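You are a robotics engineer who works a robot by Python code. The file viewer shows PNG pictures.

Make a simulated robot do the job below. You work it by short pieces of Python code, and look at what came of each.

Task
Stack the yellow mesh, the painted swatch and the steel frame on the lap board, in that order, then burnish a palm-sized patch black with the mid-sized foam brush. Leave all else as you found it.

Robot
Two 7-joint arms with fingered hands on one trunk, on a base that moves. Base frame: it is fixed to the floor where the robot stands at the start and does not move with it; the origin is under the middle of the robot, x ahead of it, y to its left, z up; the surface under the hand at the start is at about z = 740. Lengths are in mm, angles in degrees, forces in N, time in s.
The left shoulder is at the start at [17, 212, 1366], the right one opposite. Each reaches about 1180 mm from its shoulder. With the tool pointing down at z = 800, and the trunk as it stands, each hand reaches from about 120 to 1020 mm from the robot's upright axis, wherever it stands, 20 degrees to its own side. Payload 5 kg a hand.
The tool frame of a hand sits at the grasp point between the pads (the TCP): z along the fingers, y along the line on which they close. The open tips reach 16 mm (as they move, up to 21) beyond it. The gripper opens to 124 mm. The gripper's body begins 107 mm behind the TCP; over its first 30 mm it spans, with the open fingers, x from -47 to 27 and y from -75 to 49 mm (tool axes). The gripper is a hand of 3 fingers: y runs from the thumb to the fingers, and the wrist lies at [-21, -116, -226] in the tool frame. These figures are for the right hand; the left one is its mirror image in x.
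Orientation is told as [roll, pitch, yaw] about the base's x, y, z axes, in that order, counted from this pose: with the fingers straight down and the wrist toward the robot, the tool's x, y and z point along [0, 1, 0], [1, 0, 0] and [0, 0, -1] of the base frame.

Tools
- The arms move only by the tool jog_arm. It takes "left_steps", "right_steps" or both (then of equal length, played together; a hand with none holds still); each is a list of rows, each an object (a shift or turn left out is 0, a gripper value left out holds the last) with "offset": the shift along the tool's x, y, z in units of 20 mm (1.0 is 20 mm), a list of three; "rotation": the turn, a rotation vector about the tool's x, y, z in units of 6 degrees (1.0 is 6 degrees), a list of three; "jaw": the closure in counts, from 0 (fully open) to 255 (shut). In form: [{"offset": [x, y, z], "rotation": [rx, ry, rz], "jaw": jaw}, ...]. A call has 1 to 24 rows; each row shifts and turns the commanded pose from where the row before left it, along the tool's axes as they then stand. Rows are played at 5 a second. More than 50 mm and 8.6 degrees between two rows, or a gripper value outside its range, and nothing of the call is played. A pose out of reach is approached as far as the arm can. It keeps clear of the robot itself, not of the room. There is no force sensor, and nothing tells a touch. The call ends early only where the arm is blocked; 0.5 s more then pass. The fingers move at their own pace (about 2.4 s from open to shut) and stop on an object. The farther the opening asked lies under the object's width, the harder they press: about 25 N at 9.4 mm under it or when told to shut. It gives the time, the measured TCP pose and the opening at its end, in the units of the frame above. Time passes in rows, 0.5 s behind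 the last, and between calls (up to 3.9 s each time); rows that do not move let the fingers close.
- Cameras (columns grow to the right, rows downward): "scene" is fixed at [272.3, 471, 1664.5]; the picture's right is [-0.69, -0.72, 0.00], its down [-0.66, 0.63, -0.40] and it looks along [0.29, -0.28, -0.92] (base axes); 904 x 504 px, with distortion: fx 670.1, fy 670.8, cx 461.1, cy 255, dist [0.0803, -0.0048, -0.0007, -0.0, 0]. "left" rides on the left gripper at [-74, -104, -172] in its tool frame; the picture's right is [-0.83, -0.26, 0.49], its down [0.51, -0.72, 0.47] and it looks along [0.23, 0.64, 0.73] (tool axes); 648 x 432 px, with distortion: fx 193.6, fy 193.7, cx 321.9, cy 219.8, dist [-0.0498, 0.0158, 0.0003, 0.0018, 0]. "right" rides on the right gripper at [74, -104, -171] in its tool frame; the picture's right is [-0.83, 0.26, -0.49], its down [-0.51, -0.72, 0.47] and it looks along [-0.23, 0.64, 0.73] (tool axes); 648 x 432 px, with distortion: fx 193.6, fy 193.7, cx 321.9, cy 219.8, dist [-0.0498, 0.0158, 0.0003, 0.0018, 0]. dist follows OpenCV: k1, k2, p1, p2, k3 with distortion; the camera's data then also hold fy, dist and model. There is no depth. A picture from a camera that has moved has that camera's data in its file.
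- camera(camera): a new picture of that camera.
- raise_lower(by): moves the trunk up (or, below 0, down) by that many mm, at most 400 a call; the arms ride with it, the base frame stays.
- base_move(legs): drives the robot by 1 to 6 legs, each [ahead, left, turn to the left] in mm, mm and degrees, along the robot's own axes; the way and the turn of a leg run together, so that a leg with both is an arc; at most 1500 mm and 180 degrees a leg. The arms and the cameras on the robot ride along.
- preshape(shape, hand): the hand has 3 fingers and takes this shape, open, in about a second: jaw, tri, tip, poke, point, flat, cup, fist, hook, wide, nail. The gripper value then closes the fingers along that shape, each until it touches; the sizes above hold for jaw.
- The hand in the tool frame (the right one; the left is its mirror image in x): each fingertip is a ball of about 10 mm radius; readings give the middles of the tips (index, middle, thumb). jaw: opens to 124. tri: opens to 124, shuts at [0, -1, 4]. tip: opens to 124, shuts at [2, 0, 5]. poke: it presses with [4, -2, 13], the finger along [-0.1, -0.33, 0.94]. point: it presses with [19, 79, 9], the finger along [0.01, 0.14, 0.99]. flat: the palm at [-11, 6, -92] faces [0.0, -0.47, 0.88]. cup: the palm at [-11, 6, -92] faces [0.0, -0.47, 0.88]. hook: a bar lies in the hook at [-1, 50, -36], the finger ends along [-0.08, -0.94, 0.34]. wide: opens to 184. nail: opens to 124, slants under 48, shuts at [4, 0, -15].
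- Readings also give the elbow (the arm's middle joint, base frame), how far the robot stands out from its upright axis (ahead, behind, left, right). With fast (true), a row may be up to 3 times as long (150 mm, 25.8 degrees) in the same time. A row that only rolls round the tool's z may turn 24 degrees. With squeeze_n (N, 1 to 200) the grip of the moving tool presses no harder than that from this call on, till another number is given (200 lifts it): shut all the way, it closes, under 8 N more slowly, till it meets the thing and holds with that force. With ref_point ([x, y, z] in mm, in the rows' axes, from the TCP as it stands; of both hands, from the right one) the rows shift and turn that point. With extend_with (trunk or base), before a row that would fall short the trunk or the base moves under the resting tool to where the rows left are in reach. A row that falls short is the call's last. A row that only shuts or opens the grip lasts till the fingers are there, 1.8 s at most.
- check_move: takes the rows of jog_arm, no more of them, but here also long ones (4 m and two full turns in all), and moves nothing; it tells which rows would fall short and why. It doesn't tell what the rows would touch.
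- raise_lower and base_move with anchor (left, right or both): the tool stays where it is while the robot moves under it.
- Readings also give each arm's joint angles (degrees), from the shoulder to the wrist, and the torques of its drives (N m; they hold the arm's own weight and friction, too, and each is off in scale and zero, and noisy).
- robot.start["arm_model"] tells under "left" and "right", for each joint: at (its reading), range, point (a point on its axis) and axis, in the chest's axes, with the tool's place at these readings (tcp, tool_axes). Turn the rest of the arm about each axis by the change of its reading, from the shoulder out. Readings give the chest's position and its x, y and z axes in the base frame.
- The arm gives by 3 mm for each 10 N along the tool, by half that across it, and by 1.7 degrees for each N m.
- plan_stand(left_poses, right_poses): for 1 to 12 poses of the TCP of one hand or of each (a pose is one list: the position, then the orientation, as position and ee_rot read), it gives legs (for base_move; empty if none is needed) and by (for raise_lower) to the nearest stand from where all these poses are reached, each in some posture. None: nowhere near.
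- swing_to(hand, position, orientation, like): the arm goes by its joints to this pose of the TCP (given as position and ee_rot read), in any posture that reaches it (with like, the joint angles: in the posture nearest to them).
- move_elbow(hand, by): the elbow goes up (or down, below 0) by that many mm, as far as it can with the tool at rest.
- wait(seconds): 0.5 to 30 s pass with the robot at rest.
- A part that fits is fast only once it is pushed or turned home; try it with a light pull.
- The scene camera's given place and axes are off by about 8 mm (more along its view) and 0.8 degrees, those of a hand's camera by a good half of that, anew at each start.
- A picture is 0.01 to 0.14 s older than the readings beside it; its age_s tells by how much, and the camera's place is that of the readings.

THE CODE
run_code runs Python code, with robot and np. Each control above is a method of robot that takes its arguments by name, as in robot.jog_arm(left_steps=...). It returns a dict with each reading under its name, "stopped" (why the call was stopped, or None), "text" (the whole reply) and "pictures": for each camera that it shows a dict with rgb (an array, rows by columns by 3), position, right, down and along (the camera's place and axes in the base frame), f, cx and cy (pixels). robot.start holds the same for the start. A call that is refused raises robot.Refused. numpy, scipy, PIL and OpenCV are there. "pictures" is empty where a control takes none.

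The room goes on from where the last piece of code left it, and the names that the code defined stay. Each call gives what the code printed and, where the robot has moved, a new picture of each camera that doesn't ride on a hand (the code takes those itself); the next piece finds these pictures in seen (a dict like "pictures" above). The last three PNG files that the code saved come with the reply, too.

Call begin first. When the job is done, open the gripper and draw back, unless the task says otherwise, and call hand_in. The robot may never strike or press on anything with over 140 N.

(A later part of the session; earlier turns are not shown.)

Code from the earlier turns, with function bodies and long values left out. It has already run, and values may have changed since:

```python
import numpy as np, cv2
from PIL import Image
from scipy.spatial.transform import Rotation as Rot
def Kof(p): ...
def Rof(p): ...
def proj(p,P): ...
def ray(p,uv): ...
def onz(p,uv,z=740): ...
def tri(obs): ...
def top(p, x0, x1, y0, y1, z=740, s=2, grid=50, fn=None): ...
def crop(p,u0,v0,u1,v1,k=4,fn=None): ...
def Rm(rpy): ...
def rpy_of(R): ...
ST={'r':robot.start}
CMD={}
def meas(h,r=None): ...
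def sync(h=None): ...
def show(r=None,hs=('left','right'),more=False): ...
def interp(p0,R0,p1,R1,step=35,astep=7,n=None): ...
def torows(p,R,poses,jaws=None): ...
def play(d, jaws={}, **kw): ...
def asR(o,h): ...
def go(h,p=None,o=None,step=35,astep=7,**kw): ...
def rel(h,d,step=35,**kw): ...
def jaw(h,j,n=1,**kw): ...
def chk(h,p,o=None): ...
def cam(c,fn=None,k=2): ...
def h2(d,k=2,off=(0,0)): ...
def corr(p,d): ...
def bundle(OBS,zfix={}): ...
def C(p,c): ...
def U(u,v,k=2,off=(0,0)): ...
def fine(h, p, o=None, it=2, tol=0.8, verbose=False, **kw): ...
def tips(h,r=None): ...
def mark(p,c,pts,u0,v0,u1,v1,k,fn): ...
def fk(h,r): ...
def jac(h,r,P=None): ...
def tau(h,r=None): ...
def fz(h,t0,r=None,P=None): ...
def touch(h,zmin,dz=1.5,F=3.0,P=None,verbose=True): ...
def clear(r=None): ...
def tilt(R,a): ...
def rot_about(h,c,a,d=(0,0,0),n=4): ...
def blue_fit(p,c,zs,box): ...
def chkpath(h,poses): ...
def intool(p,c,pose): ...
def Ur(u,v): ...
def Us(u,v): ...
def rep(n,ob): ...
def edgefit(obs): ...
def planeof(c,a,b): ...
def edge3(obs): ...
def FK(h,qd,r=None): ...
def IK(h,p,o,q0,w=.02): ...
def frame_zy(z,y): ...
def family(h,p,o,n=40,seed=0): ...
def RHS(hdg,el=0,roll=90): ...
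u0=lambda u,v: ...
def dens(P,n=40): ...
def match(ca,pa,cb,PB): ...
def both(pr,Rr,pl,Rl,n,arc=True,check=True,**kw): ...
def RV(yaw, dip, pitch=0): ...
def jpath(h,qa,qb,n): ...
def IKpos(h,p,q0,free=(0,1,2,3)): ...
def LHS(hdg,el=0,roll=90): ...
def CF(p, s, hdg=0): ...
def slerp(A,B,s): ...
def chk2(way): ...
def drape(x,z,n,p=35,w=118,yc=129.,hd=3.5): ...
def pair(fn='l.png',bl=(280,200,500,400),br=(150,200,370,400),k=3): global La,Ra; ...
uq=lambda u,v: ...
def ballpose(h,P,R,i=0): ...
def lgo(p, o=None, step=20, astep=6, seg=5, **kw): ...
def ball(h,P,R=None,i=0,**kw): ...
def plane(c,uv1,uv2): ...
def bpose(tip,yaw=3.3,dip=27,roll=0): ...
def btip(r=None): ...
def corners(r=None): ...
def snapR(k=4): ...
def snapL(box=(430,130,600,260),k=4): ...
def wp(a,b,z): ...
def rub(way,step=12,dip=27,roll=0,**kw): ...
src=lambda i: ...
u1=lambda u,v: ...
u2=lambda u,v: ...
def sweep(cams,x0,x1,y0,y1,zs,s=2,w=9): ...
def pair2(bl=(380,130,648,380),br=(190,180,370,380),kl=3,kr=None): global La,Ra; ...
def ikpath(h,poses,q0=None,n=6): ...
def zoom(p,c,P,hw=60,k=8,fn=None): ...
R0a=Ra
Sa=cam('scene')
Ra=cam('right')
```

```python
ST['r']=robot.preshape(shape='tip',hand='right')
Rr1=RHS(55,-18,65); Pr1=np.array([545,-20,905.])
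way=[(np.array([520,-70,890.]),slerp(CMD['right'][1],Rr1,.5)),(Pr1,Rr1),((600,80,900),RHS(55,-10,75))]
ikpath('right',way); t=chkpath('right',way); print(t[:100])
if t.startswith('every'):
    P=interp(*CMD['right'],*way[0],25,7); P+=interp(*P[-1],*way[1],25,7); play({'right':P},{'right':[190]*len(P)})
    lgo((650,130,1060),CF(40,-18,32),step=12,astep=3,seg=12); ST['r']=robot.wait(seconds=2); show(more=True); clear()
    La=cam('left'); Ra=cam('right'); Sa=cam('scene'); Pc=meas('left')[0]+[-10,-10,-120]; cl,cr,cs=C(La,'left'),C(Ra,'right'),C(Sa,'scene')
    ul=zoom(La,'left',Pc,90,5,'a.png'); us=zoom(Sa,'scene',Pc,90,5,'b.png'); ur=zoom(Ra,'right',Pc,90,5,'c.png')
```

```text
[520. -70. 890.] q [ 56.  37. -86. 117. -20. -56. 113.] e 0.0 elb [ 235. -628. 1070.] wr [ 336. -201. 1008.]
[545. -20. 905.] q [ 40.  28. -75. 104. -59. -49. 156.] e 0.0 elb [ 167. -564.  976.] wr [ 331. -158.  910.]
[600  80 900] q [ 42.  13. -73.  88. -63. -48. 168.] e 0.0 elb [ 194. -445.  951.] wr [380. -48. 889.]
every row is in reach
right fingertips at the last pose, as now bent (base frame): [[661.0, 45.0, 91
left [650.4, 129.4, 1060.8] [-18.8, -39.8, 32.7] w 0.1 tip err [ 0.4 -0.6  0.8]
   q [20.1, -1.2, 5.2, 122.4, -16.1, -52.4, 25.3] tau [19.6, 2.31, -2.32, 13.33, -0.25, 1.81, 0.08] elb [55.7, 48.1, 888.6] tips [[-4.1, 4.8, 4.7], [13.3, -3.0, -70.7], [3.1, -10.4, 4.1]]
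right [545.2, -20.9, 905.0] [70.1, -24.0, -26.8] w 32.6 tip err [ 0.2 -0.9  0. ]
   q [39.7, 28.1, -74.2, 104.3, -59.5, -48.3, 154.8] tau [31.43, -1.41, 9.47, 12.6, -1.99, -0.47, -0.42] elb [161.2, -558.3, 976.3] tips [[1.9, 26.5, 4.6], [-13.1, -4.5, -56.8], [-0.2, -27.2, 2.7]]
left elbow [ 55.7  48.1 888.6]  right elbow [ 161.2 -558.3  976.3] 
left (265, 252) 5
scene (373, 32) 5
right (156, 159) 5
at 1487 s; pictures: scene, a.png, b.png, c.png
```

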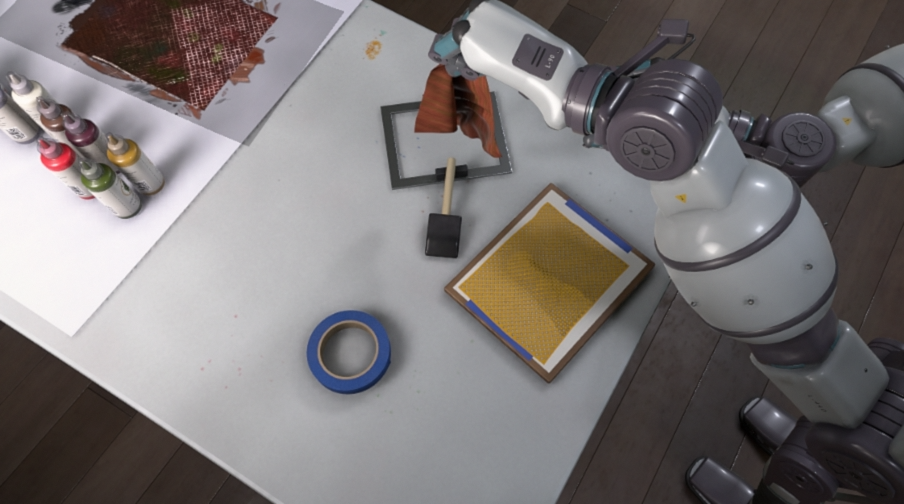

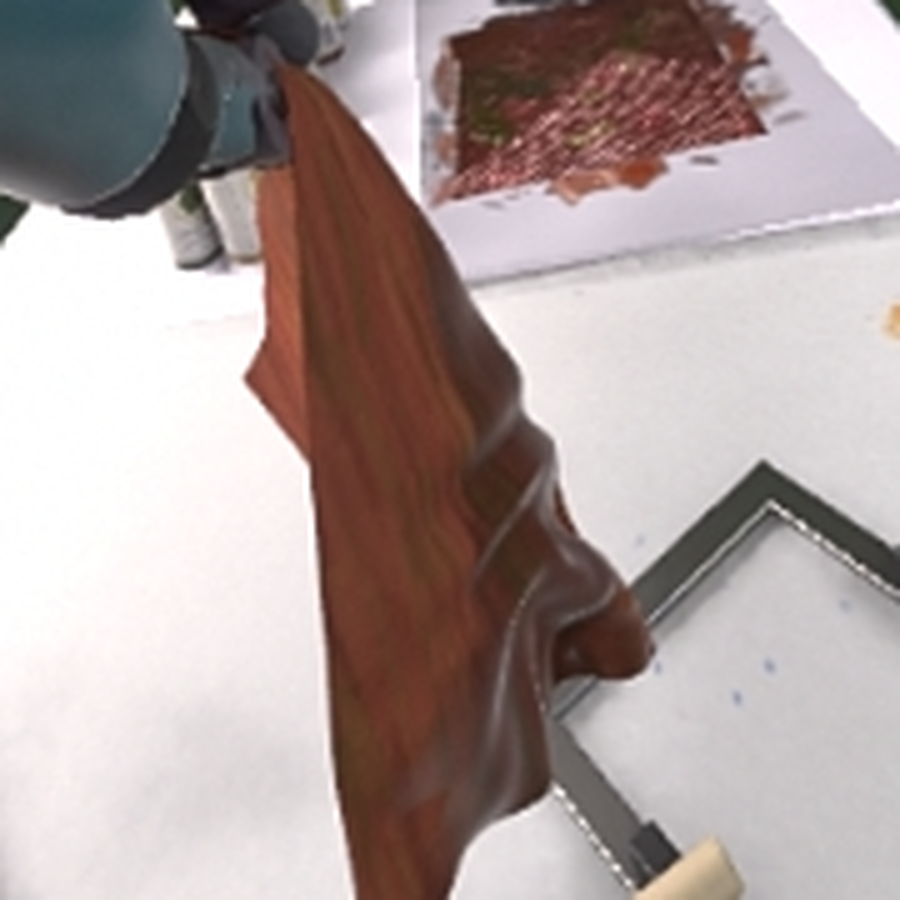

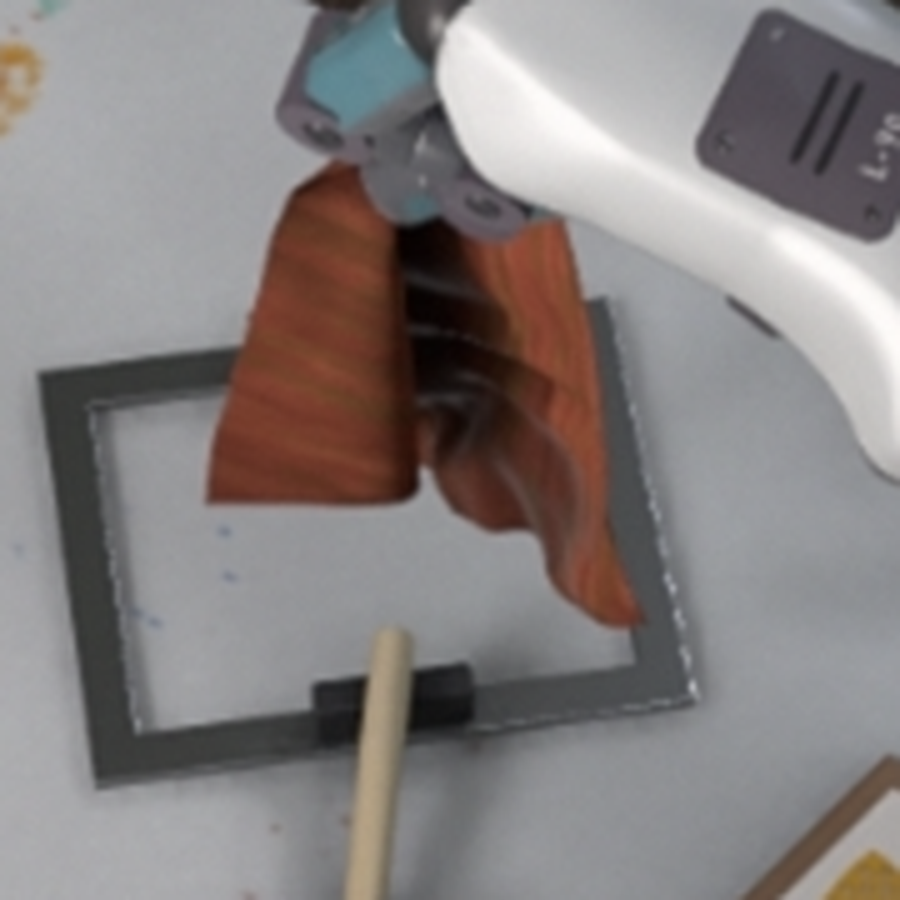

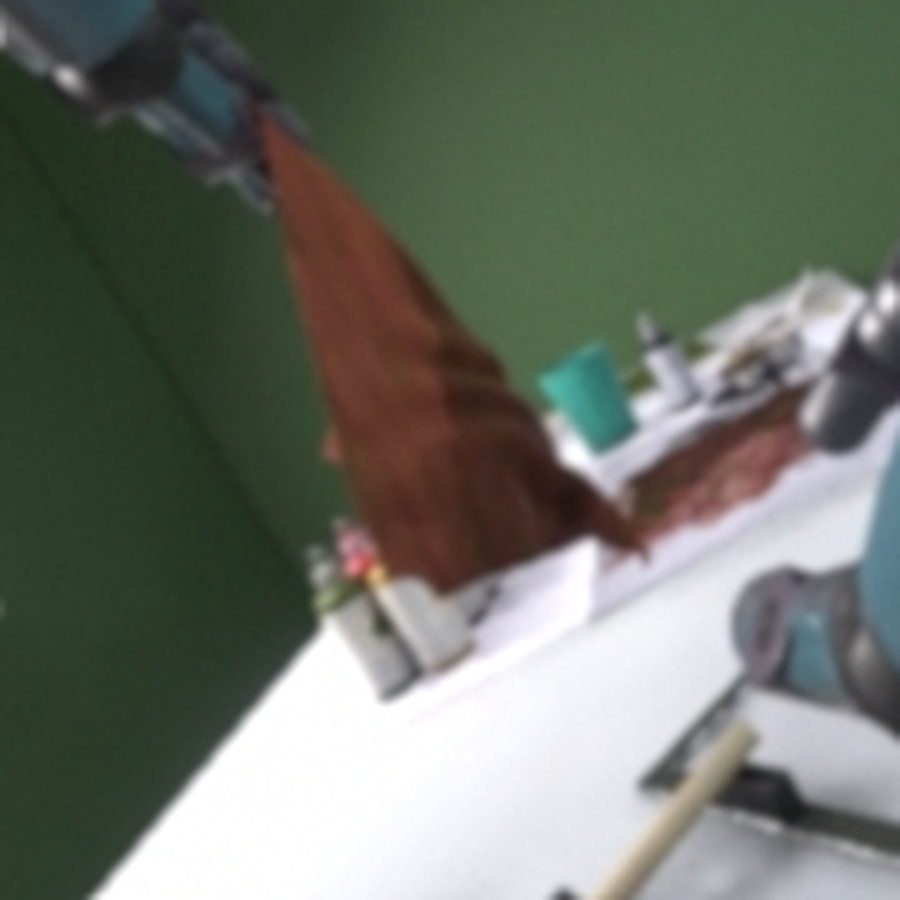

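```python
NRc,e=tri([(cs,us(642,625)),(cr,ur(388,573))]); print('NR',NRc.round(1),e,np.linalg.norm(NRc-meas('left')[0]))
EL=[ur(*p) for p in dens([(388,573),(420,577),(442,594),(490,575),(540,556),(590,535),(645,555)],20)]
for Xm,e in match(cs,[us(*p) for p in [(610,622),(580,607),(553,580),(542,540),(500,527),(455,505)]],cr,EL): print('Redge',np.round(Xm,1),round(e,2),round(np.linalg.norm(Xm-NRc)),np.round((Xm-NRc)/np.linalg.norm(Xm-NRc),2))
EL=[ur(*p) for p in dens([(388,573),(360,520),(335,430),(300,300),(265,120)],20)]
for Xm,e in match(cs,[us(*p) for p in [(625,580),(610,520),(605,440),(595,350)]],cr,EL): print('Nedge',np.round(Xm,1),round(e,2),round(np.linalg.norm(Xm-NRc)),np.round((Xm-NRc)/np.linalg.norm(Xm-NRc),2))
print('FL',tri([(cs,us(207,500)),(cl,ul(247,378))]))
print('Redge left cam',tri([(cs,us(553,580)),(cl,ul(470,850))]), tri([(cs,us(500,527)),(cl,ul(548,790))]))
```

```text
NR [577.8 114.  926.9] [array([ 0. , -0.1]), array([-0.1,  0.1])] 153.12557032646643
Redge [584.9 118.2 924.3] 0.0 9 [ 0.83  0.48 -0.3 ]
Redge [600.1 112.9 908.3] 0.0 29 [ 0.77 -0.04 -0.64]
Redge [612.6 110.3 904.2] 0.0 42 [ 0.83 -0.09 -0.54]
Redge [625.4 101.6 899.6] 0.0 56 [ 0.85 -0.22 -0.48]
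Redge [637.5 105.2 896.1] 0.14 68 [ 0.88 -0.13 -0.45]
Redge [653.2 106.7 891.2] 0.14 84 [ 0.9  -0.09 -0.43]
Nedge [582.8 116.3 943.5] 0.3 18 [0.29 0.13 0.95]
Nedge [589.8 115.8 962.3] 0.14 37 [0.32 0.05 0.95]
Nedge [596.1 112.7 985.8] 0.14 62 [ 0.3  -0.02  0.95]
Nedge [ 603.8  110.  1009.7] 0.47 87 [ 0.3  -0.05  0.95]
FL (array([663.51, 182.17, 962.23]), [array([-0.5, -1.1]), array([-0.4,  1.1])])
Redge left cam (array([607.66, 113.9 , 910.94]), [array([0.8, 1.1]), array([ 0.3, -2.4])]) (array([632.22, 106.86, 897.23]), [array([1.9, 2.8]), array([ 0.6, -5.3])])
at 1487 s; pictures: none, as the robot has not moved
```

```python
PLa=meas('left')[0]
for pit,hd_,PL_ in ((40,55,(650,130,1060)),(30,65,(660,130,1060)),(25,75,(660,140,1060)),(25,75,(660,60,1060)),(15,85,(660,130,1060))):
    way=[(PL_,CF(pit,-18,hd_))]; print('L',pit,hd_,end=' '); ikpath('left',way); print('    ',chkpath('left',way)[:130].replace('\n',' '))
for hd_,el_,ro_,P in ((25,-25,70,(610,100,920)),(35,-25,70,(610,100,920)),(45,-25,70,(615,100,920)),(45,-20,80,(615,100,920)),(45,-25,70,(615,20,920))):
    R=RHS(hd_,el_,ro_); way=[(np.array(P)-60*R[:,2],R),(P,R)]; print('R',hd_,el_,ro_,end=' '); ikpath('right',way[1:]); print('    ',chkpath('right',way)[:130].replace('\n',' '))
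```

```text
L 40 55 [ 650  130 1060] q [ 24. -18.   6. 117. -55. -52.  39.] e 0.0 elb [ 79. -93. 919.] wr [ 449.   -0. 1145.]
     every row is in reach left fingertips at the last pose, as now bent (base frame): [[658.0, 132.0, 1062.0], [597.0, 114.0, 1108.0],
L 30 65 [ 660  130 1060] q [ 31. -21.   7. 113. -61. -65.  45.] e 0.0 elb [ 131. -113.  945.] wr [ 492.  -17. 1182.]
     every row is in reach left fingertips at the last pose, as now bent (base frame): [[668.0, 133.0, 1061.0], [614.0, 113.0, 1115.0],
L 25 75 [ 660  140 1060] q [ 36. -23.   9. 109. -69. -72.  51.] e 0.0 elb [ 162. -126.  965.] wr [ 523.  -23. 1199.]
     every row is in reach left fingertips at the last pose, as now bent (base frame): [[667.0, 145.0, 1060.0], [619.0, 120.0, 1117.0],
L 25 75 [ 660   60 1060] q [ 34. -23.  -0. 106. -73. -79.  58.] e 0.0 elb [ 150. -133.  962.] wr [ 523. -103. 1199.]
     every row is in reach left fingertips at the last pose, as now bent (base frame): [[667.0, 65.0, 1061.0], [619.0, 40.0, 1118.0], [
L 15 85 [ 660  130 1060] q [ 41. -23.  10. 105. -70. -86.  58.] e 0.0 elb [ 199. -127.  988.] wr [ 556.  -27. 1231.]
     every row is in reach left fingertips at the last pose, as now bent (base frame): [[666.0, 135.0, 1059.0], [624.0, 113.0, 1122.0],
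R 25 -25 70 [610 100 920] q [ 39.  -3. -68.  84. -56. -80. 141.] e 0.0 elb [ 183. -311.  941.] wr [359.  95. 961.]
     right hand would fall short: row 1, 2 (row 1: the arm would meet the other arm; short by 64.0 mm and 19.0 degrees; the last pose i
R 35 -25 70 [610 100 920] q [ 41.   3. -70.  89. -50. -71. 140.] e 0.0 elb [ 196. -358.  945.] wr [364.  51. 961.]
     right hand would fall short: row 1, 2 (row 1: the arm would meet the other arm; short by 51.0 mm and 12.0 degrees; the last pose i
R 45 -25 70 [615 100 920] q [ 44.   8. -72.  91. -45. -62. 140.] e 0.0 elb [ 217. -402.  959.] wr [381.   9. 961.]
     right hand would fall short: row 1, 2 (row 1: the arm would meet the other arm; short by 30.0 mm and 5.0 degrees; another posture 
R 45 -20 80 [615 100 920] q [ 42.   6. -69.  90. -46. -62. 148.] e 0.0 elb [ 199. -387.  947.] wr [377.  18. 958.]
     right hand would fall short: row 1, 2 (row 1: the arm would meet the other arm; short by 24.0 mm and 5.0 degrees; another posture 
R 45 -25 70 [615  20 920] q [ 44.  17. -71.  99. -43. -60. 141.] e 0.0 elb [ 207. -478.  966.] wr [381. -71. 961.]
     every row is in reach right fingertips at the last pose, as now bent (base frame): [[639.0, 9.0, 929.0], [576.0, -21.0, 933.0], [5
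at 1487 s; pictures: scene
```

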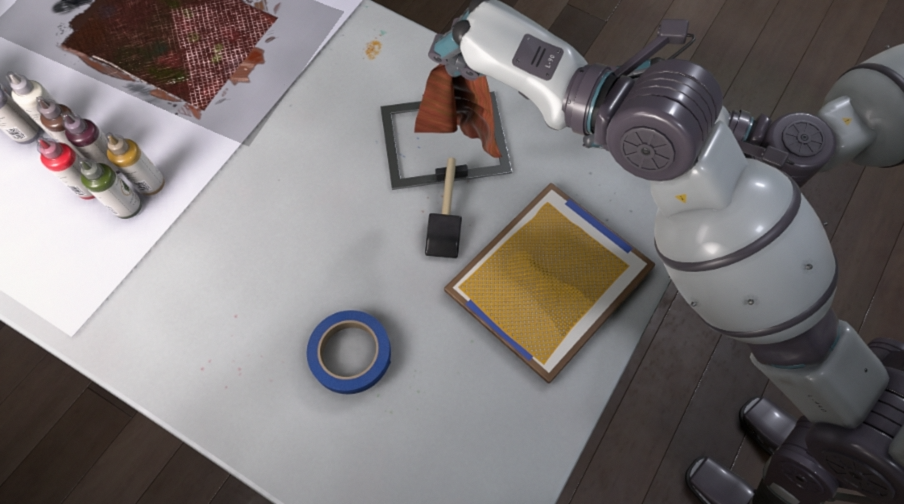

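```python
PINrel=NRc+22*np.array([.85,-.07,-.52])+22*np.array([.31,.03,.95])-PLa; print(PINrel)
for pit,hd_,PL_ in ((15,75,(690,150,1080)),(10,80,(680,170,1080)),(5,70,(680,170,1080)),(15,85,(700,200,1080)),(20,65,(720,180,1080))):
    Qz=Rot.from_euler('z',hd_-32,degrees=True).as_matrix(); P=np.array(PL_)+Qz@PINrel
    for dh in (0,15):
        R=RHS(hd_-37+dh,-18,78); RLc=CF(pit,-18,hd_)
        t=chk2([(CMD['right'][0]+[20,-20,-10],CMD['right'][1],PL_,RLc),(P-70*R[:,2],R,PL_,RLc),(P,R,PL_,RLc)])
        print(pit,hd_,PL_,dh,P.round(),t[:150].replace('\n',' '))
```

```text
[ -47.13  -16.25 -124.46]
15 75 (690, 150, 1080) 0 [667. 106. 956.] right hand would fall short: row 2, 3 (row 2: the arm would meet the other arm; short by 56.0 mm and 10.0 degrees; another posture of the arm reaches 
15 75 (690, 150, 1080) 15 [667. 106. 956.] right hand would fall short: row 2, 3 (row 2: the arm would meet the other arm; short by 30.0 mm and 3.0 degrees; another posture of the arm reaches t
10 80 (680, 170, 1080) 0 [661. 124. 956.] right hand would fall short: row 2, 3 (row 2: the arm would meet the other arm; short by 67.0 mm and 9.0 degrees; another posture of the arm reaches t
10 80 (680, 170, 1080) 15 [661. 124. 956.] right hand would fall short: row 2, 3 (row 2: the arm would meet the other arm; short by 25.0 mm and 2.0 degrees; another posture of the arm reaches t
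5 70 (680, 170, 1080) 0 [653. 128. 956.] right hand would fall short: row 2, 3 (row 2: the arm would meet the other arm; short by 47.0 mm and 8.0 degrees; the last pose is in reach with the t
5 70 (680, 170, 1080) 15 [653. 128. 956.] right hand would fall short: row 2, 3 (row 2: the arm would meet the other arm; short by 12.0 mm and 1.0 degrees; another posture of the arm reaches t
15 85 (700, 200, 1080) 0 [685. 153. 956.] right hand would fall short: row 2, 3 (row 2: the arm would meet the other arm; short by 58.0 mm and 5.0 degrees; another posture of the arm reaches t
15 85 (700, 200, 1080) 15 [685. 153. 956.] right hand would fall short: row 2, 3 (row 2: the arm would meet the other arm; short by 27.0 mm and 2.0 degrees; another posture of the arm reaches t
20 65 (720, 180, 1080) 0 [689. 141. 956.] right hand would fall short: row 2, 3 (row 2: the arm would meet the other arm; short by 106.0 mm and 20.0 degrees; the last pose is in reach with the
20 65 (720, 180, 1080) 15 [689. 141. 956.] right hand would fall short: row 2, 3 (row 2: the arm would meet the other arm; short by 73.0 mm and 8.0 degrees; another posture of the arm reaches t
at 1487 s; pictures: scene
```

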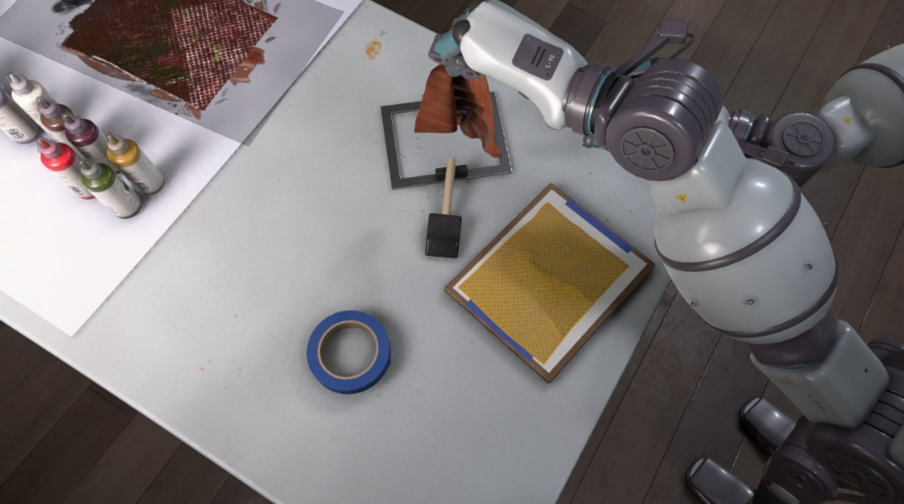

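```python
lgo((660,140,1075),CF(15,-18,40),step=12,astep=3,seg=12); clear()
for q,el in family('left',(660,140,1075),CF(15,-18,40),n=16): print(np.round(q),np.round(el))
ST['r']=robot.move_elbow(hand='left',by=120); clear(); show(more=True)
```

```text
left elbow [164.9 135.2 933.8]  right elbow [ 161.2 -558.3  976.3] 
[ 34.   1.   6. 118. -14. -87.  31.] [168.  65. 929.]
[  35.   -2.    8.  118.  164.   86. -152.] [171.  40. 930.]
[ 34.  15.  -4. 118.  -7. -89.  46.] [161. 173. 942.]
[  38.  -17.   19.  118.  157.   80. -168.] [188. -78. 961.]
[ 41. -23.  24. 118. -25. -78.   6.] [ 197. -120.  982.]
[ 42.  42. -27. 118.   8. -89.  75.] [ 168.  358. 1055.]
[  55.   53.  -47.  118. -164.   86.  -89.] [ 183.  422. 1152.]
[  55.   53.  -47.  118. -164.   86.  -89.] [ 183.  422. 1152.]
[  55.   53.  -47.  118. -164.   86.  -89.] [ 183.  422. 1152.]
[  62.   57.  -56.  118. -162.   84.  -84.] [ 190.  437. 1190.]
[ 96.  61. -98. 118.  26. -77. 114.] [ 218.  454. 1327.]
left elbow [ 166.3  352.8 1046.2]  right elbow [ 161.2 -558.3  976.3] 
left [660.3, 137.5, 1075.8] [-18.4, -15.0, 40.2] w 0.1 tip err [ 0.3 -2.5  0.8]
   q [41.9, 40.4, -26.0, 118.4, 7.7, -89.6, 74.9] tau [26.72, 15.02, 11.05, 8.06, -1.32, 1.07, 0.07] elb [166.3, 352.8, 1046.2] tips [[-4.1, 4.8, 4.7], [13.3, -3.0, -70.7], [3.1, -10.4, 4.1]]
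right [545.2, -21.0, 905.1] [70.3, -23.9, -26.7] w 32.6 tip err [ 0.2 -1.   0.1]
   q [39.7, 28.0, -74.2, 104.2, -59.6, -48.3, 154.8] tau [31.45, -0.36, 9.22, 12.22, -1.94, -0.32, -0.47] elb [161.2, -558.3, 976.3] tips [[1.9, 26.5, 4.6], [-13.1, -4.5, -56.8], [-0.2, -27.2, 2.7]]
at 1492 s; pictures: scene
```

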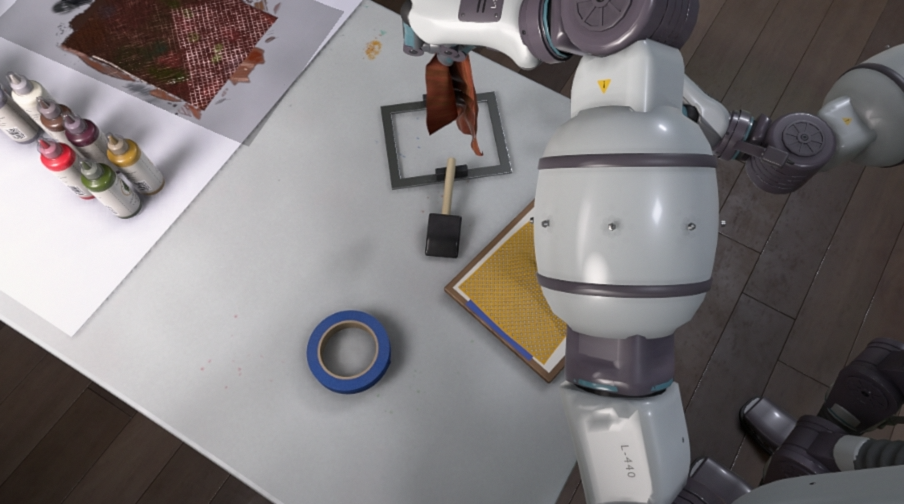

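```python
ST['r']=robot.move_elbow(hand='left',by=70); clear(); ST['r']=robot.wait(seconds=1.5); show(more=True)
La=cam('left'); Ra=cam('right'); Sa=cam('scene'); Pc=meas('left')[0]+[-10,-10,-120]; cl,cr,cs=C(La,'left'),C(Ra,'right'),C(Sa,'scene')
ul=zoom(La,'left',Pc,80,6,'a.png'); us=zoom(Sa,'scene',Pc,70,7,'b.png'); ur=zoom(Ra,'right',Pc,80,6,'c.png')
```

```text
left elbow [ 176.   400.4 1107.7]  right elbow [ 161.2 -558.3  976.3] 
left [660.2, 137.7, 1076.1] [-18.4, -14.8, 40.4] w 0.1 tip err [ 0.2 -2.3  1.1]
   q [49.2, 48.7, -37.7, 118.5, 13.0, -87.8, 85.2] tau [27.24, 14.98, 12.69, 6.93, -1.49, 0.65, 0.11] elb [176.0, 400.4, 1107.7] tips [[-4.1, 4.8, 4.7], [13.3, -3.0, -70.7], [3.1, -10.4, 4.1]]
right [545.2, -20.9, 905.0] [70.1, -24.0, -26.8] w 33.1 tip err [ 0.2 -0.9  0. ]
   q [39.7, 28.1, -74.2, 104.3, -59.5, -48.3, 154.7] tau [31.0, -2.5, 9.69, 13.35, -2.04, -0.43, -0.42] elb [161.2, -558.3, 976.3] tips [[1.9, 26.5, 4.6], [-13.1, -4.5, -56.8], [-0.2, -27.2, 2.7]]
left (265, 249) 6
scene (383, 44) 7
right (160, 161) 6
at 1496 s; pictures: scene, a.png, b.png, c.png
```

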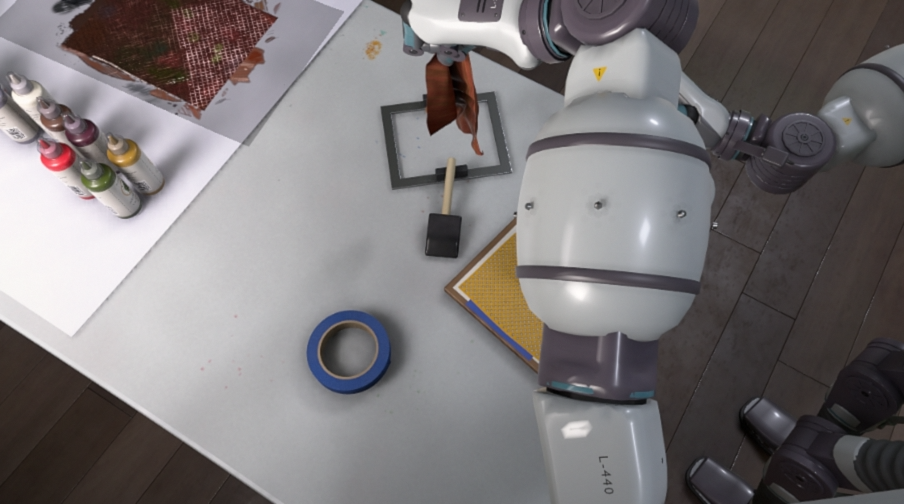

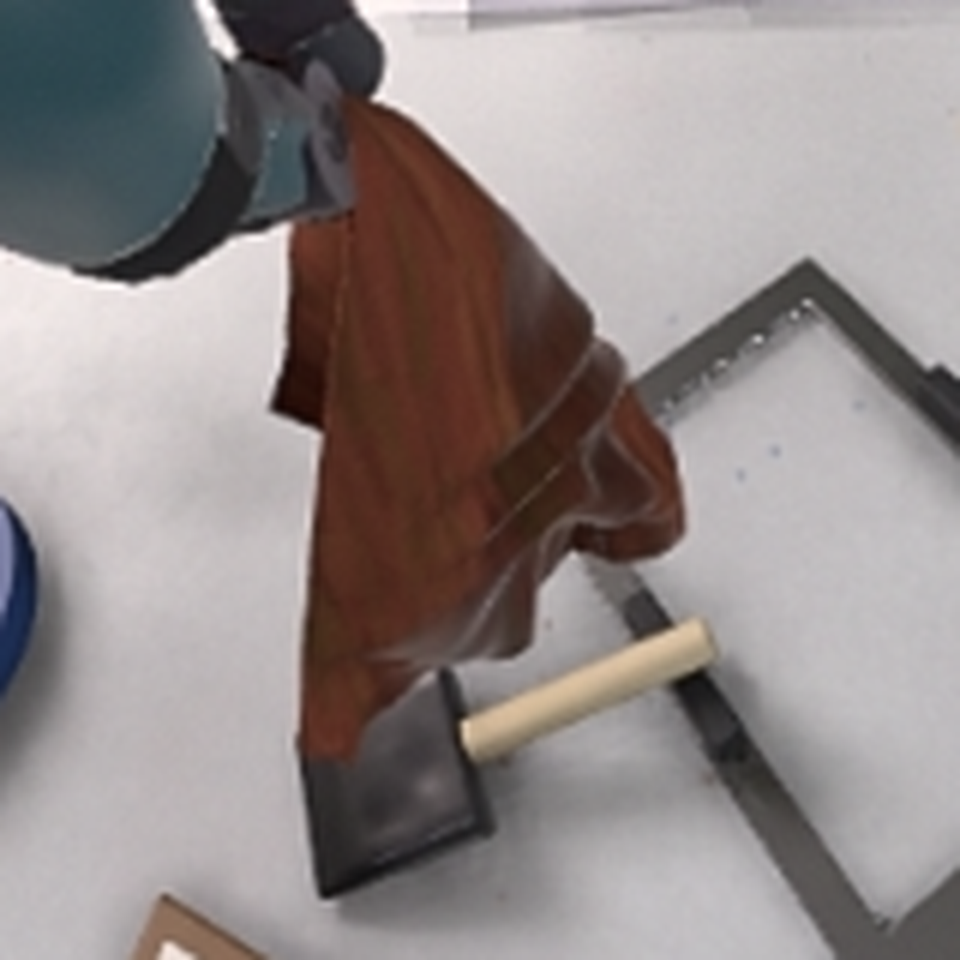

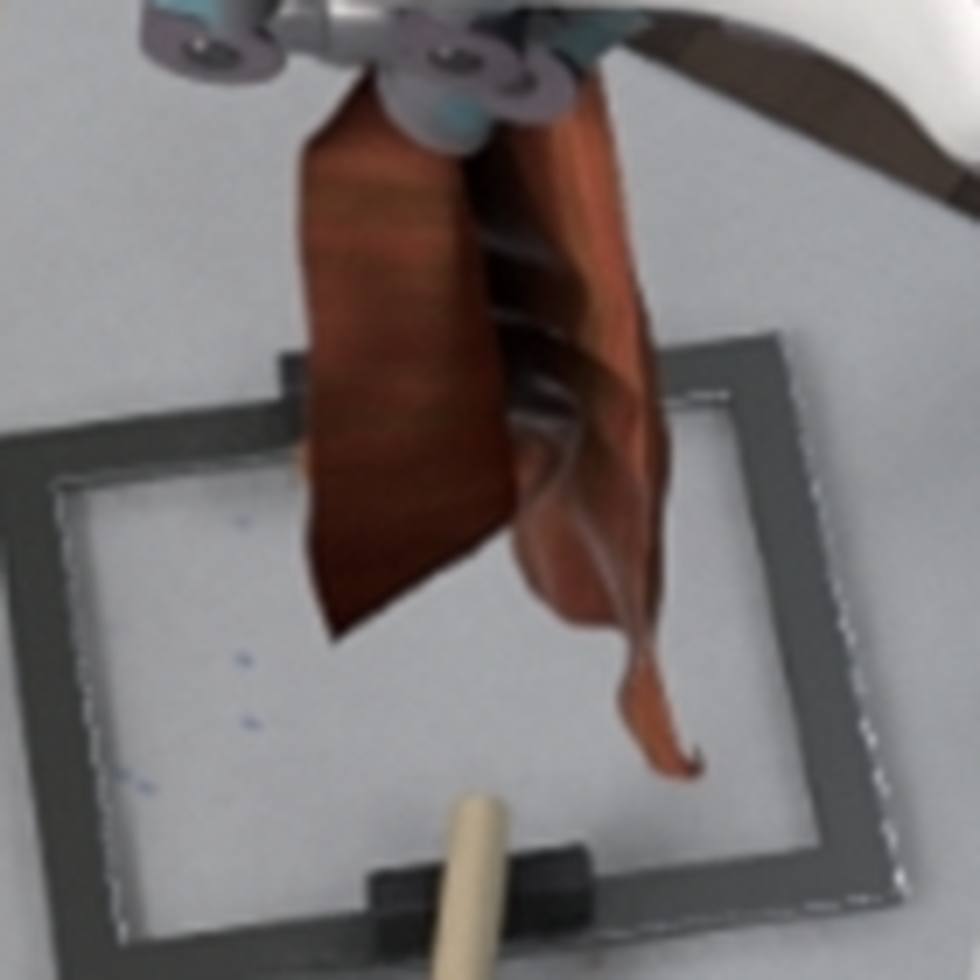

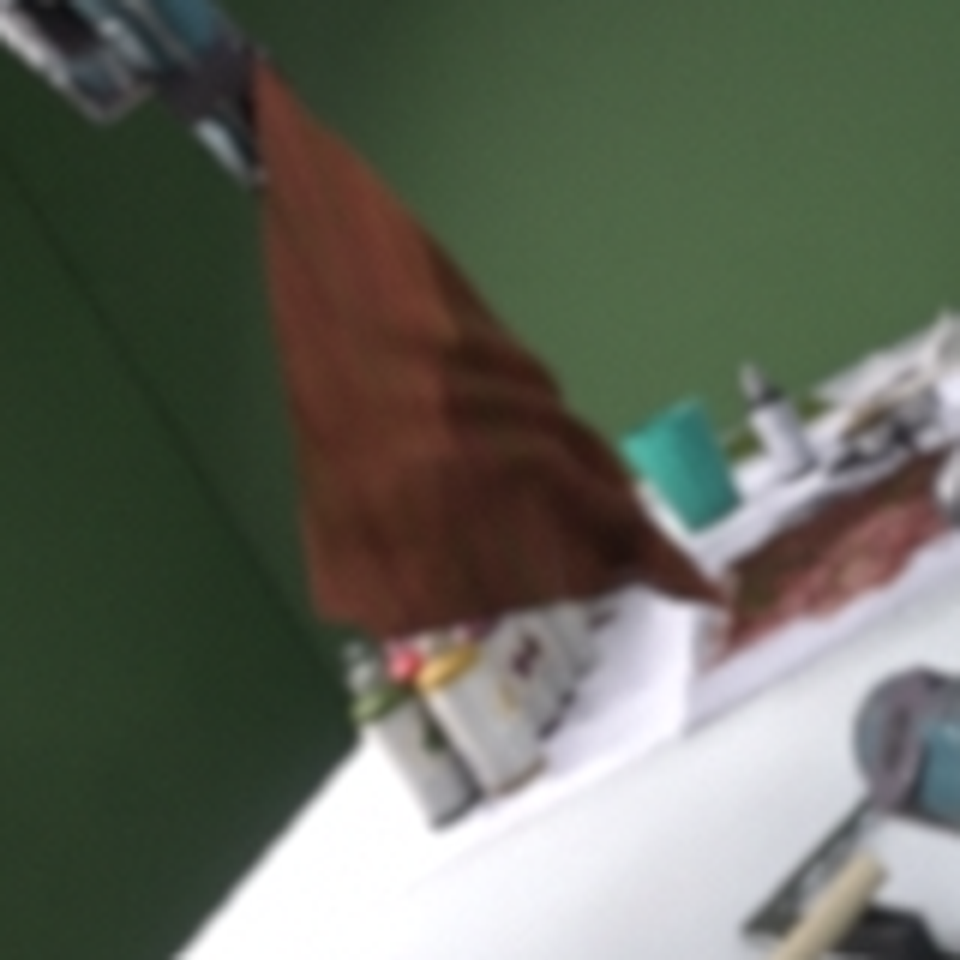

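```python
for pit,hd_,PL_ in ((40,32,(660,90,1070)),(40,45,(660,110,1070)),(40,55,(670,120,1070)),(50,45,(680,110,1070)),(40,45,(660,40,1070))):
    Qz=Rot.from_euler('z',hd_-32,degrees=True).as_matrix(); P=np.array(PL_)+Qz@PINrel
    for dh in (8,20):
        R=RHS(hd_-37+dh,-20,75); RLc=CF(pit,-18,hd_)
        t=chk2([(CMD['right'][0]+[0,-30,-10],CMD['right'][1],PL_,RLc),(P-65*R[:,2],R,PL_,RLc),(P,R,PL_,RLc)])
        print(pit,hd_,PL_,dh,P.round(),t[:130].replace('\n',' '))
    ikpath('left',[(PL_,RLc)])
```

```text
40 32 (660, 90, 1070) 8 [613.  74. 946.] right hand would fall short: row 2, 3 (row 2: the arm would meet the other arm; short by 35.0 mm and 14.0 degrees; another posture
40 32 (660, 90, 1070) 20 [613.  74. 946.] right hand would fall short: row 2, 3 (row 2: the arm would meet the other arm; short by 20.0 mm and 6.0 degrees; another posture 
[ 660   90 1070] q [ 44.  48. -47. 122. -19. -76.  89.] e 0.0 elb [ 155.  393. 1084.] wr [ 424.   49. 1155.]
40 45 (660, 110, 1070) 8 [618.  84. 946.] right hand would fall short: row 2, 3 (row 2: the arm would meet the other arm; short by 33.0 mm and 10.0 degrees; another posture
40 45 (660, 110, 1070) 20 [618.  84. 946.] right hand would fall short: row 2, 3 (row 2: the arm would meet the other arm; short by 16.0 mm and 4.0 degrees; another posture 
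[ 660  110 1070] q [ 47.  44. -50. 119. -23. -91.  91.] e 0.0 elb [ 182.  368. 1075.] wr [ 439.   16. 1155.]
40 55 (670, 120, 1070) 8 [633.  87. 946.] right hand would fall short: row 2, 3 (row 2: the arm would meet the other arm; short by 26.0 mm and 7.0 degrees; another posture 
40 55 (670, 120, 1070) 20 [633.  87. 946.] right hand would fall short: row 2, 3 (row 2: the arm would meet the other arm; short by 9.0 mm and 2.0 degrees; another posture o
[ 670  120 1070] q [  51.   40.  -52.  115.  -25. -100.   92.] e 0.0 elb [ 211.  340. 1071.] wr [ 469.  -10. 1155.]
50 45 (680, 110, 1070) 8 [638.  84. 946.] right hand would fall short: row 2, 3 (row 2: the arm would meet the other arm; short by 50.0 mm and 15.0 degrees; another posture
50 45 (680, 110, 1070) 20 [638.  84. 946.] right hand would fall short: row 2, 3 (row 2: the arm would meet the other arm; short by 30.0 mm and 7.0 degrees; another posture 
[ 680  110 1070] q [ 47.  43. -54. 115. -35. -88.  93.] e 0.0 elb [ 185.  359. 1068.] wr [ 451.    8. 1115.]
40 45 (660, 40, 1070) 8 [618.  14. 946.] right hand would fall short: row 2, 3 (row 2: the arm would meet the other arm; short by 23.0 mm and 11.0 degrees; another posture
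40 45 (660, 40, 1070) 20 [618.  14. 946.] right hand would fall short: row 2, 3 (row 2: the arm would meet the other arm; short by 12.0 mm and 4.0 degrees; another posture 
[ 660   40 1070] q [ 51.  37. -55. 118. -26. -97.  90.] e 0.0 elb [ 220.  319. 1058.] wr [ 439.  -54. 1155.]
at 1496 s; pictures: scene
```

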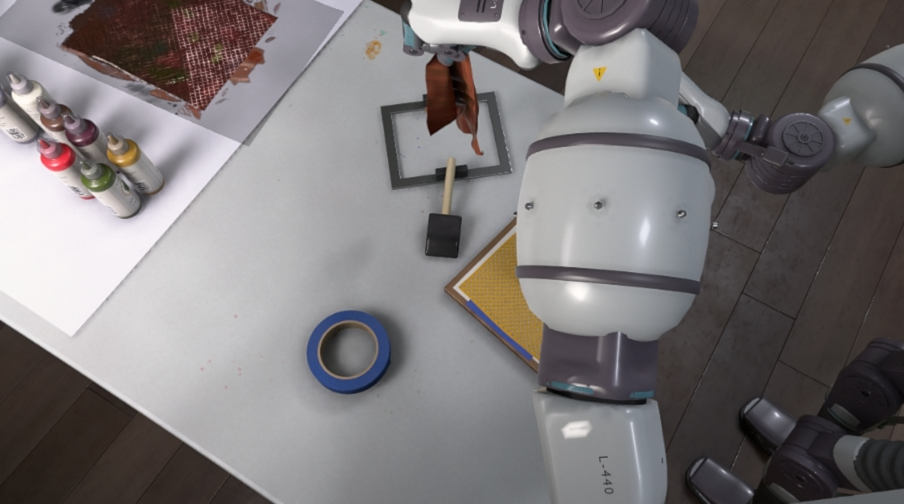

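```python
for pit,hd_,PL_ in ((40,45,(670,100,1070)),(38,55,(680,120,1070)),(35,62,(690,140,1070))):
    Qz=Rot.from_euler('z',hd_-32-(40-pit)*1.4,degrees=True).as_matrix(); P=np.array(PL_)+Qz@PINrel
    for dh,el_,ro_ in ((10,-8,70),(20,-10,70),(15,-3,65)):
        R=RHS(hd_-37-(40-pit)*1.4+dh,el_,ro_); RLc=CF(pit,-18,hd_)
        t=chk2([(CMD['right'][0]+[0,-30,-10],CMD['right'][1],PL_,RLc),(P-65*R[:,2],R,PL_,RLc),(P,R,PL_,RLc)])
        print(pit,hd_,PL_,dh,el_,ro_,P.round(),t[:130].replace('\n',' ')); ikpath('right',[(P,R)])
```

```text
40 45 (670, 100, 1070) 10 -8 70 [628.  74. 946.] every row is in reach left fingertips at the last pose, as now bent (base frame): [[678.0, 101.0, 1072.0], [615.0, 93.0, 1118.0], 
[628.  74. 946.] q [ 39.  -5. -66.  76. -73. -81. 158.] e 0.0 elb [ 177. -297.  940.] wr [376.  98. 918.]
40 45 (670, 100, 1070) 20 -10 70 [628.  74. 946.] every row is in reach left fingertips at the last pose, as now bent (base frame): [[678.0, 101.0, 1072.0], [615.0, 93.0, 1118.0], 
[628.  74. 946.] q [ 39.   1. -68.  83. -68. -73. 156.] e 0.0 elb [ 183. -345.  938.] wr [375.  54. 926.]
40 45 (670, 100, 1070) 15 -3 65 [628.  74. 946.] every row is in reach left fingertips at the last pose, as now bent (base frame): [[678.0, 101.0, 1072.0], [615.0, 93.0, 1118.0], 
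[628.  74. 946.] q [ 40.  -2. -69.  75. -78. -77. 163.] e 0.0 elb [ 184. -322.  940.] wr [380.  72. 889.]
38 55 (680, 120, 1070) 10 -8 70 [641.  88. 946.] every row is in reach left fingertips at the last pose, as now bent (base frame): [[688.0, 122.0, 1072.0], [628.0, 105.0, 1119.0],
[641.  88. 946.] q [ 40.  -3. -67.  77. -71. -75. 160.] e 0.0 elb [ 190. -313.  944.] wr [389.  82. 918.]
38 55 (680, 120, 1070) 20 -10 70 [641.  88. 946.] every row is in reach left fingertips at the last pose, as now bent (base frame): [[688.0, 122.0, 1072.0], [628.0, 105.0, 1119.0],
[641.  88. 946.] q [ 41.   3. -69.  83. -65. -65. 158.] e 0.0 elb [ 199. -360.  946.] wr [393.  37. 926.]
38 55 (680, 120, 1070) 15 -3 65 [641.  88. 946.] every row is in reach left fingertips at the last pose, as now bent (base frame): [[688.0, 122.0, 1072.0], [628.0, 105.0, 1119.0],
[641.  88. 946.] q [ 41.  -0. -70.  75. -77. -70. 166.] e 0.0 elb [ 198. -336.  947.] wr [395.  56. 889.]
35 62 (690, 140, 1070) 10 -8 70 [653. 107. 946.] every row is in reach left fingertips at the last pose, as now bent (base frame): [[698.0, 143.0, 1072.0], [641.0, 121.0, 1121.0],
[653. 107. 946.] q [ 42.  -4. -68.  74. -70. -72. 161.] e 0.0 elb [ 200. -306.  951.] wr [401.  87. 918.]
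35 62 (690, 140, 1070) 20 -10 70 [653. 107. 946.] every row is in reach left fingertips at the last pose, as now bent (base frame): [[698.0, 143.0, 1072.0], [641.0, 121.0, 1121.0],
[653. 107. 946.] q [ 43.   2. -69.  80. -65. -62. 159.] e 0.0 elb [ 210. -352.  953.] wr [407.  43. 926.]
35 62 (690, 140, 1070) 15 -3 65 [653. 107. 946.] every row is in reach left fingertips at the last pose, as now bent (base frame): [[698.0, 143.0, 1072.0], [641.0, 121.0, 1121.0],
[653. 107. 946.] q [ 43.  -1. -70.  73. -77. -68. 168.] e 0.0 elb [ 209. -327.  954.] wr [409.  62. 889.]
at 1496 s; pictures: scene
```

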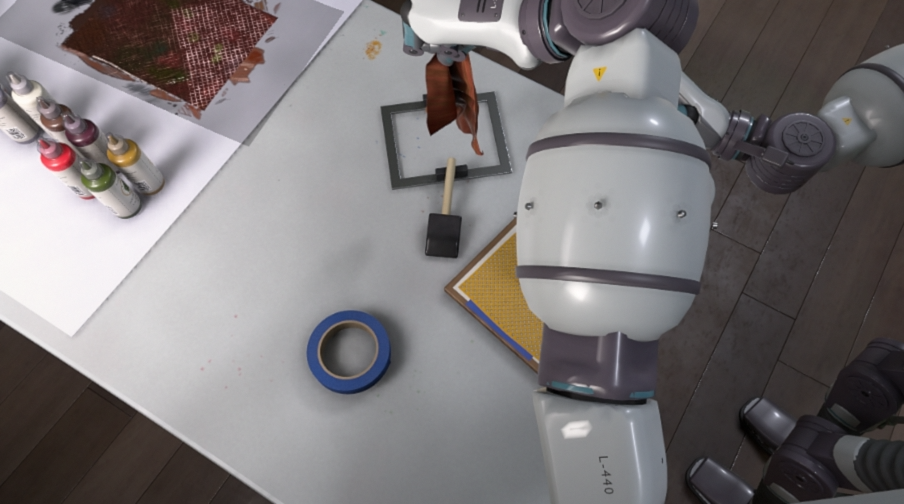

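```python
sync()
PL_=np.array([680,130,1070.]); RLc=CF(40,-18,52); Qz=Rot.from_euler('z',20,degrees=True).as_matrix(); P=PL_+Qz@PINrel; RRc=RHS(28,-10,72)
t=chk2([(CMD['right'][0]+[0,-20,-10],CMD['right'][1],PL_,RLc),(P-75*RRc[:,2],RRc,PL_,RLc),(P,RRc,PL_,RLc)]); print(t[:100])
if t.startswith('every'):
    both(CMD['right'][0]+[0,-20,-10],CMD['right'][1],PL_,RLc,12,arc=False)
    go('right',P-75*RRc[:,2],RRc,step=15,astep=4); ST['r']=robot.wait(seconds=1); show(more=True); clear()
    La=cam('left'); Ra=cam('right'); Sa=cam('scene'); Pc=P+[0,0,10]; cl,cr,cs=C(La,'left'),C(Ra,'right'),C(Sa,'scene')
    ul=zoom(La,'left',Pc,80,6,'a.png'); us=zoom(Sa,'scene',Pc,70,7,'b.png'); ur=zoom(Ra,'right',Pc,80,6,'c.png')
```

```text
every row is in reach
left fingertips at the last pose, as now bent (base frame): [[688.0, 134.0, 10
left [680.0, 131.7, 1070.9] [-18.3, -40.0, 51.9] w 0.1 tip err [0.  1.7 0.9]
   q [50.2, 42.3, -51.2, 114.9, -23.3, -95.4, 92.3] tau [28.35, 11.75, 12.01, 8.04, -1.93, 0.25, 0.16] elb [198.7, 356.9, 1074.9] tips [[-4.1, 4.8, 4.7], [13.3, -3.0, -70.7], [3.1, -10.4, 4.1]]
right [576.5, 64.3, 961.8] [79.2, -17.5, -58.6] w 33.1 tip err [0.4 0.4 3.2]
   q [35.3, 3.2, -68.1, 92.0, -67.6, -75.9, 152.4] tau [30.43, -20.16, 7.37, 13.28, -2.67, 0.09, -0.43] elb [153.0, -363.1, 920.6] tips [[1.9, 26.5, 4.6], [-13.1, -4.5, -56.8], [-0.2, -27.2, 2.7]]
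left elbow [ 198.7  356.9 1074.9]  right elbow [ 153.  -363.1  920.6] 
left (270, 272) 6
scene (405, 35) 7
right (213, 191) 6
at 1503 s; pictures: scene, a.png, b.png, c.png
```

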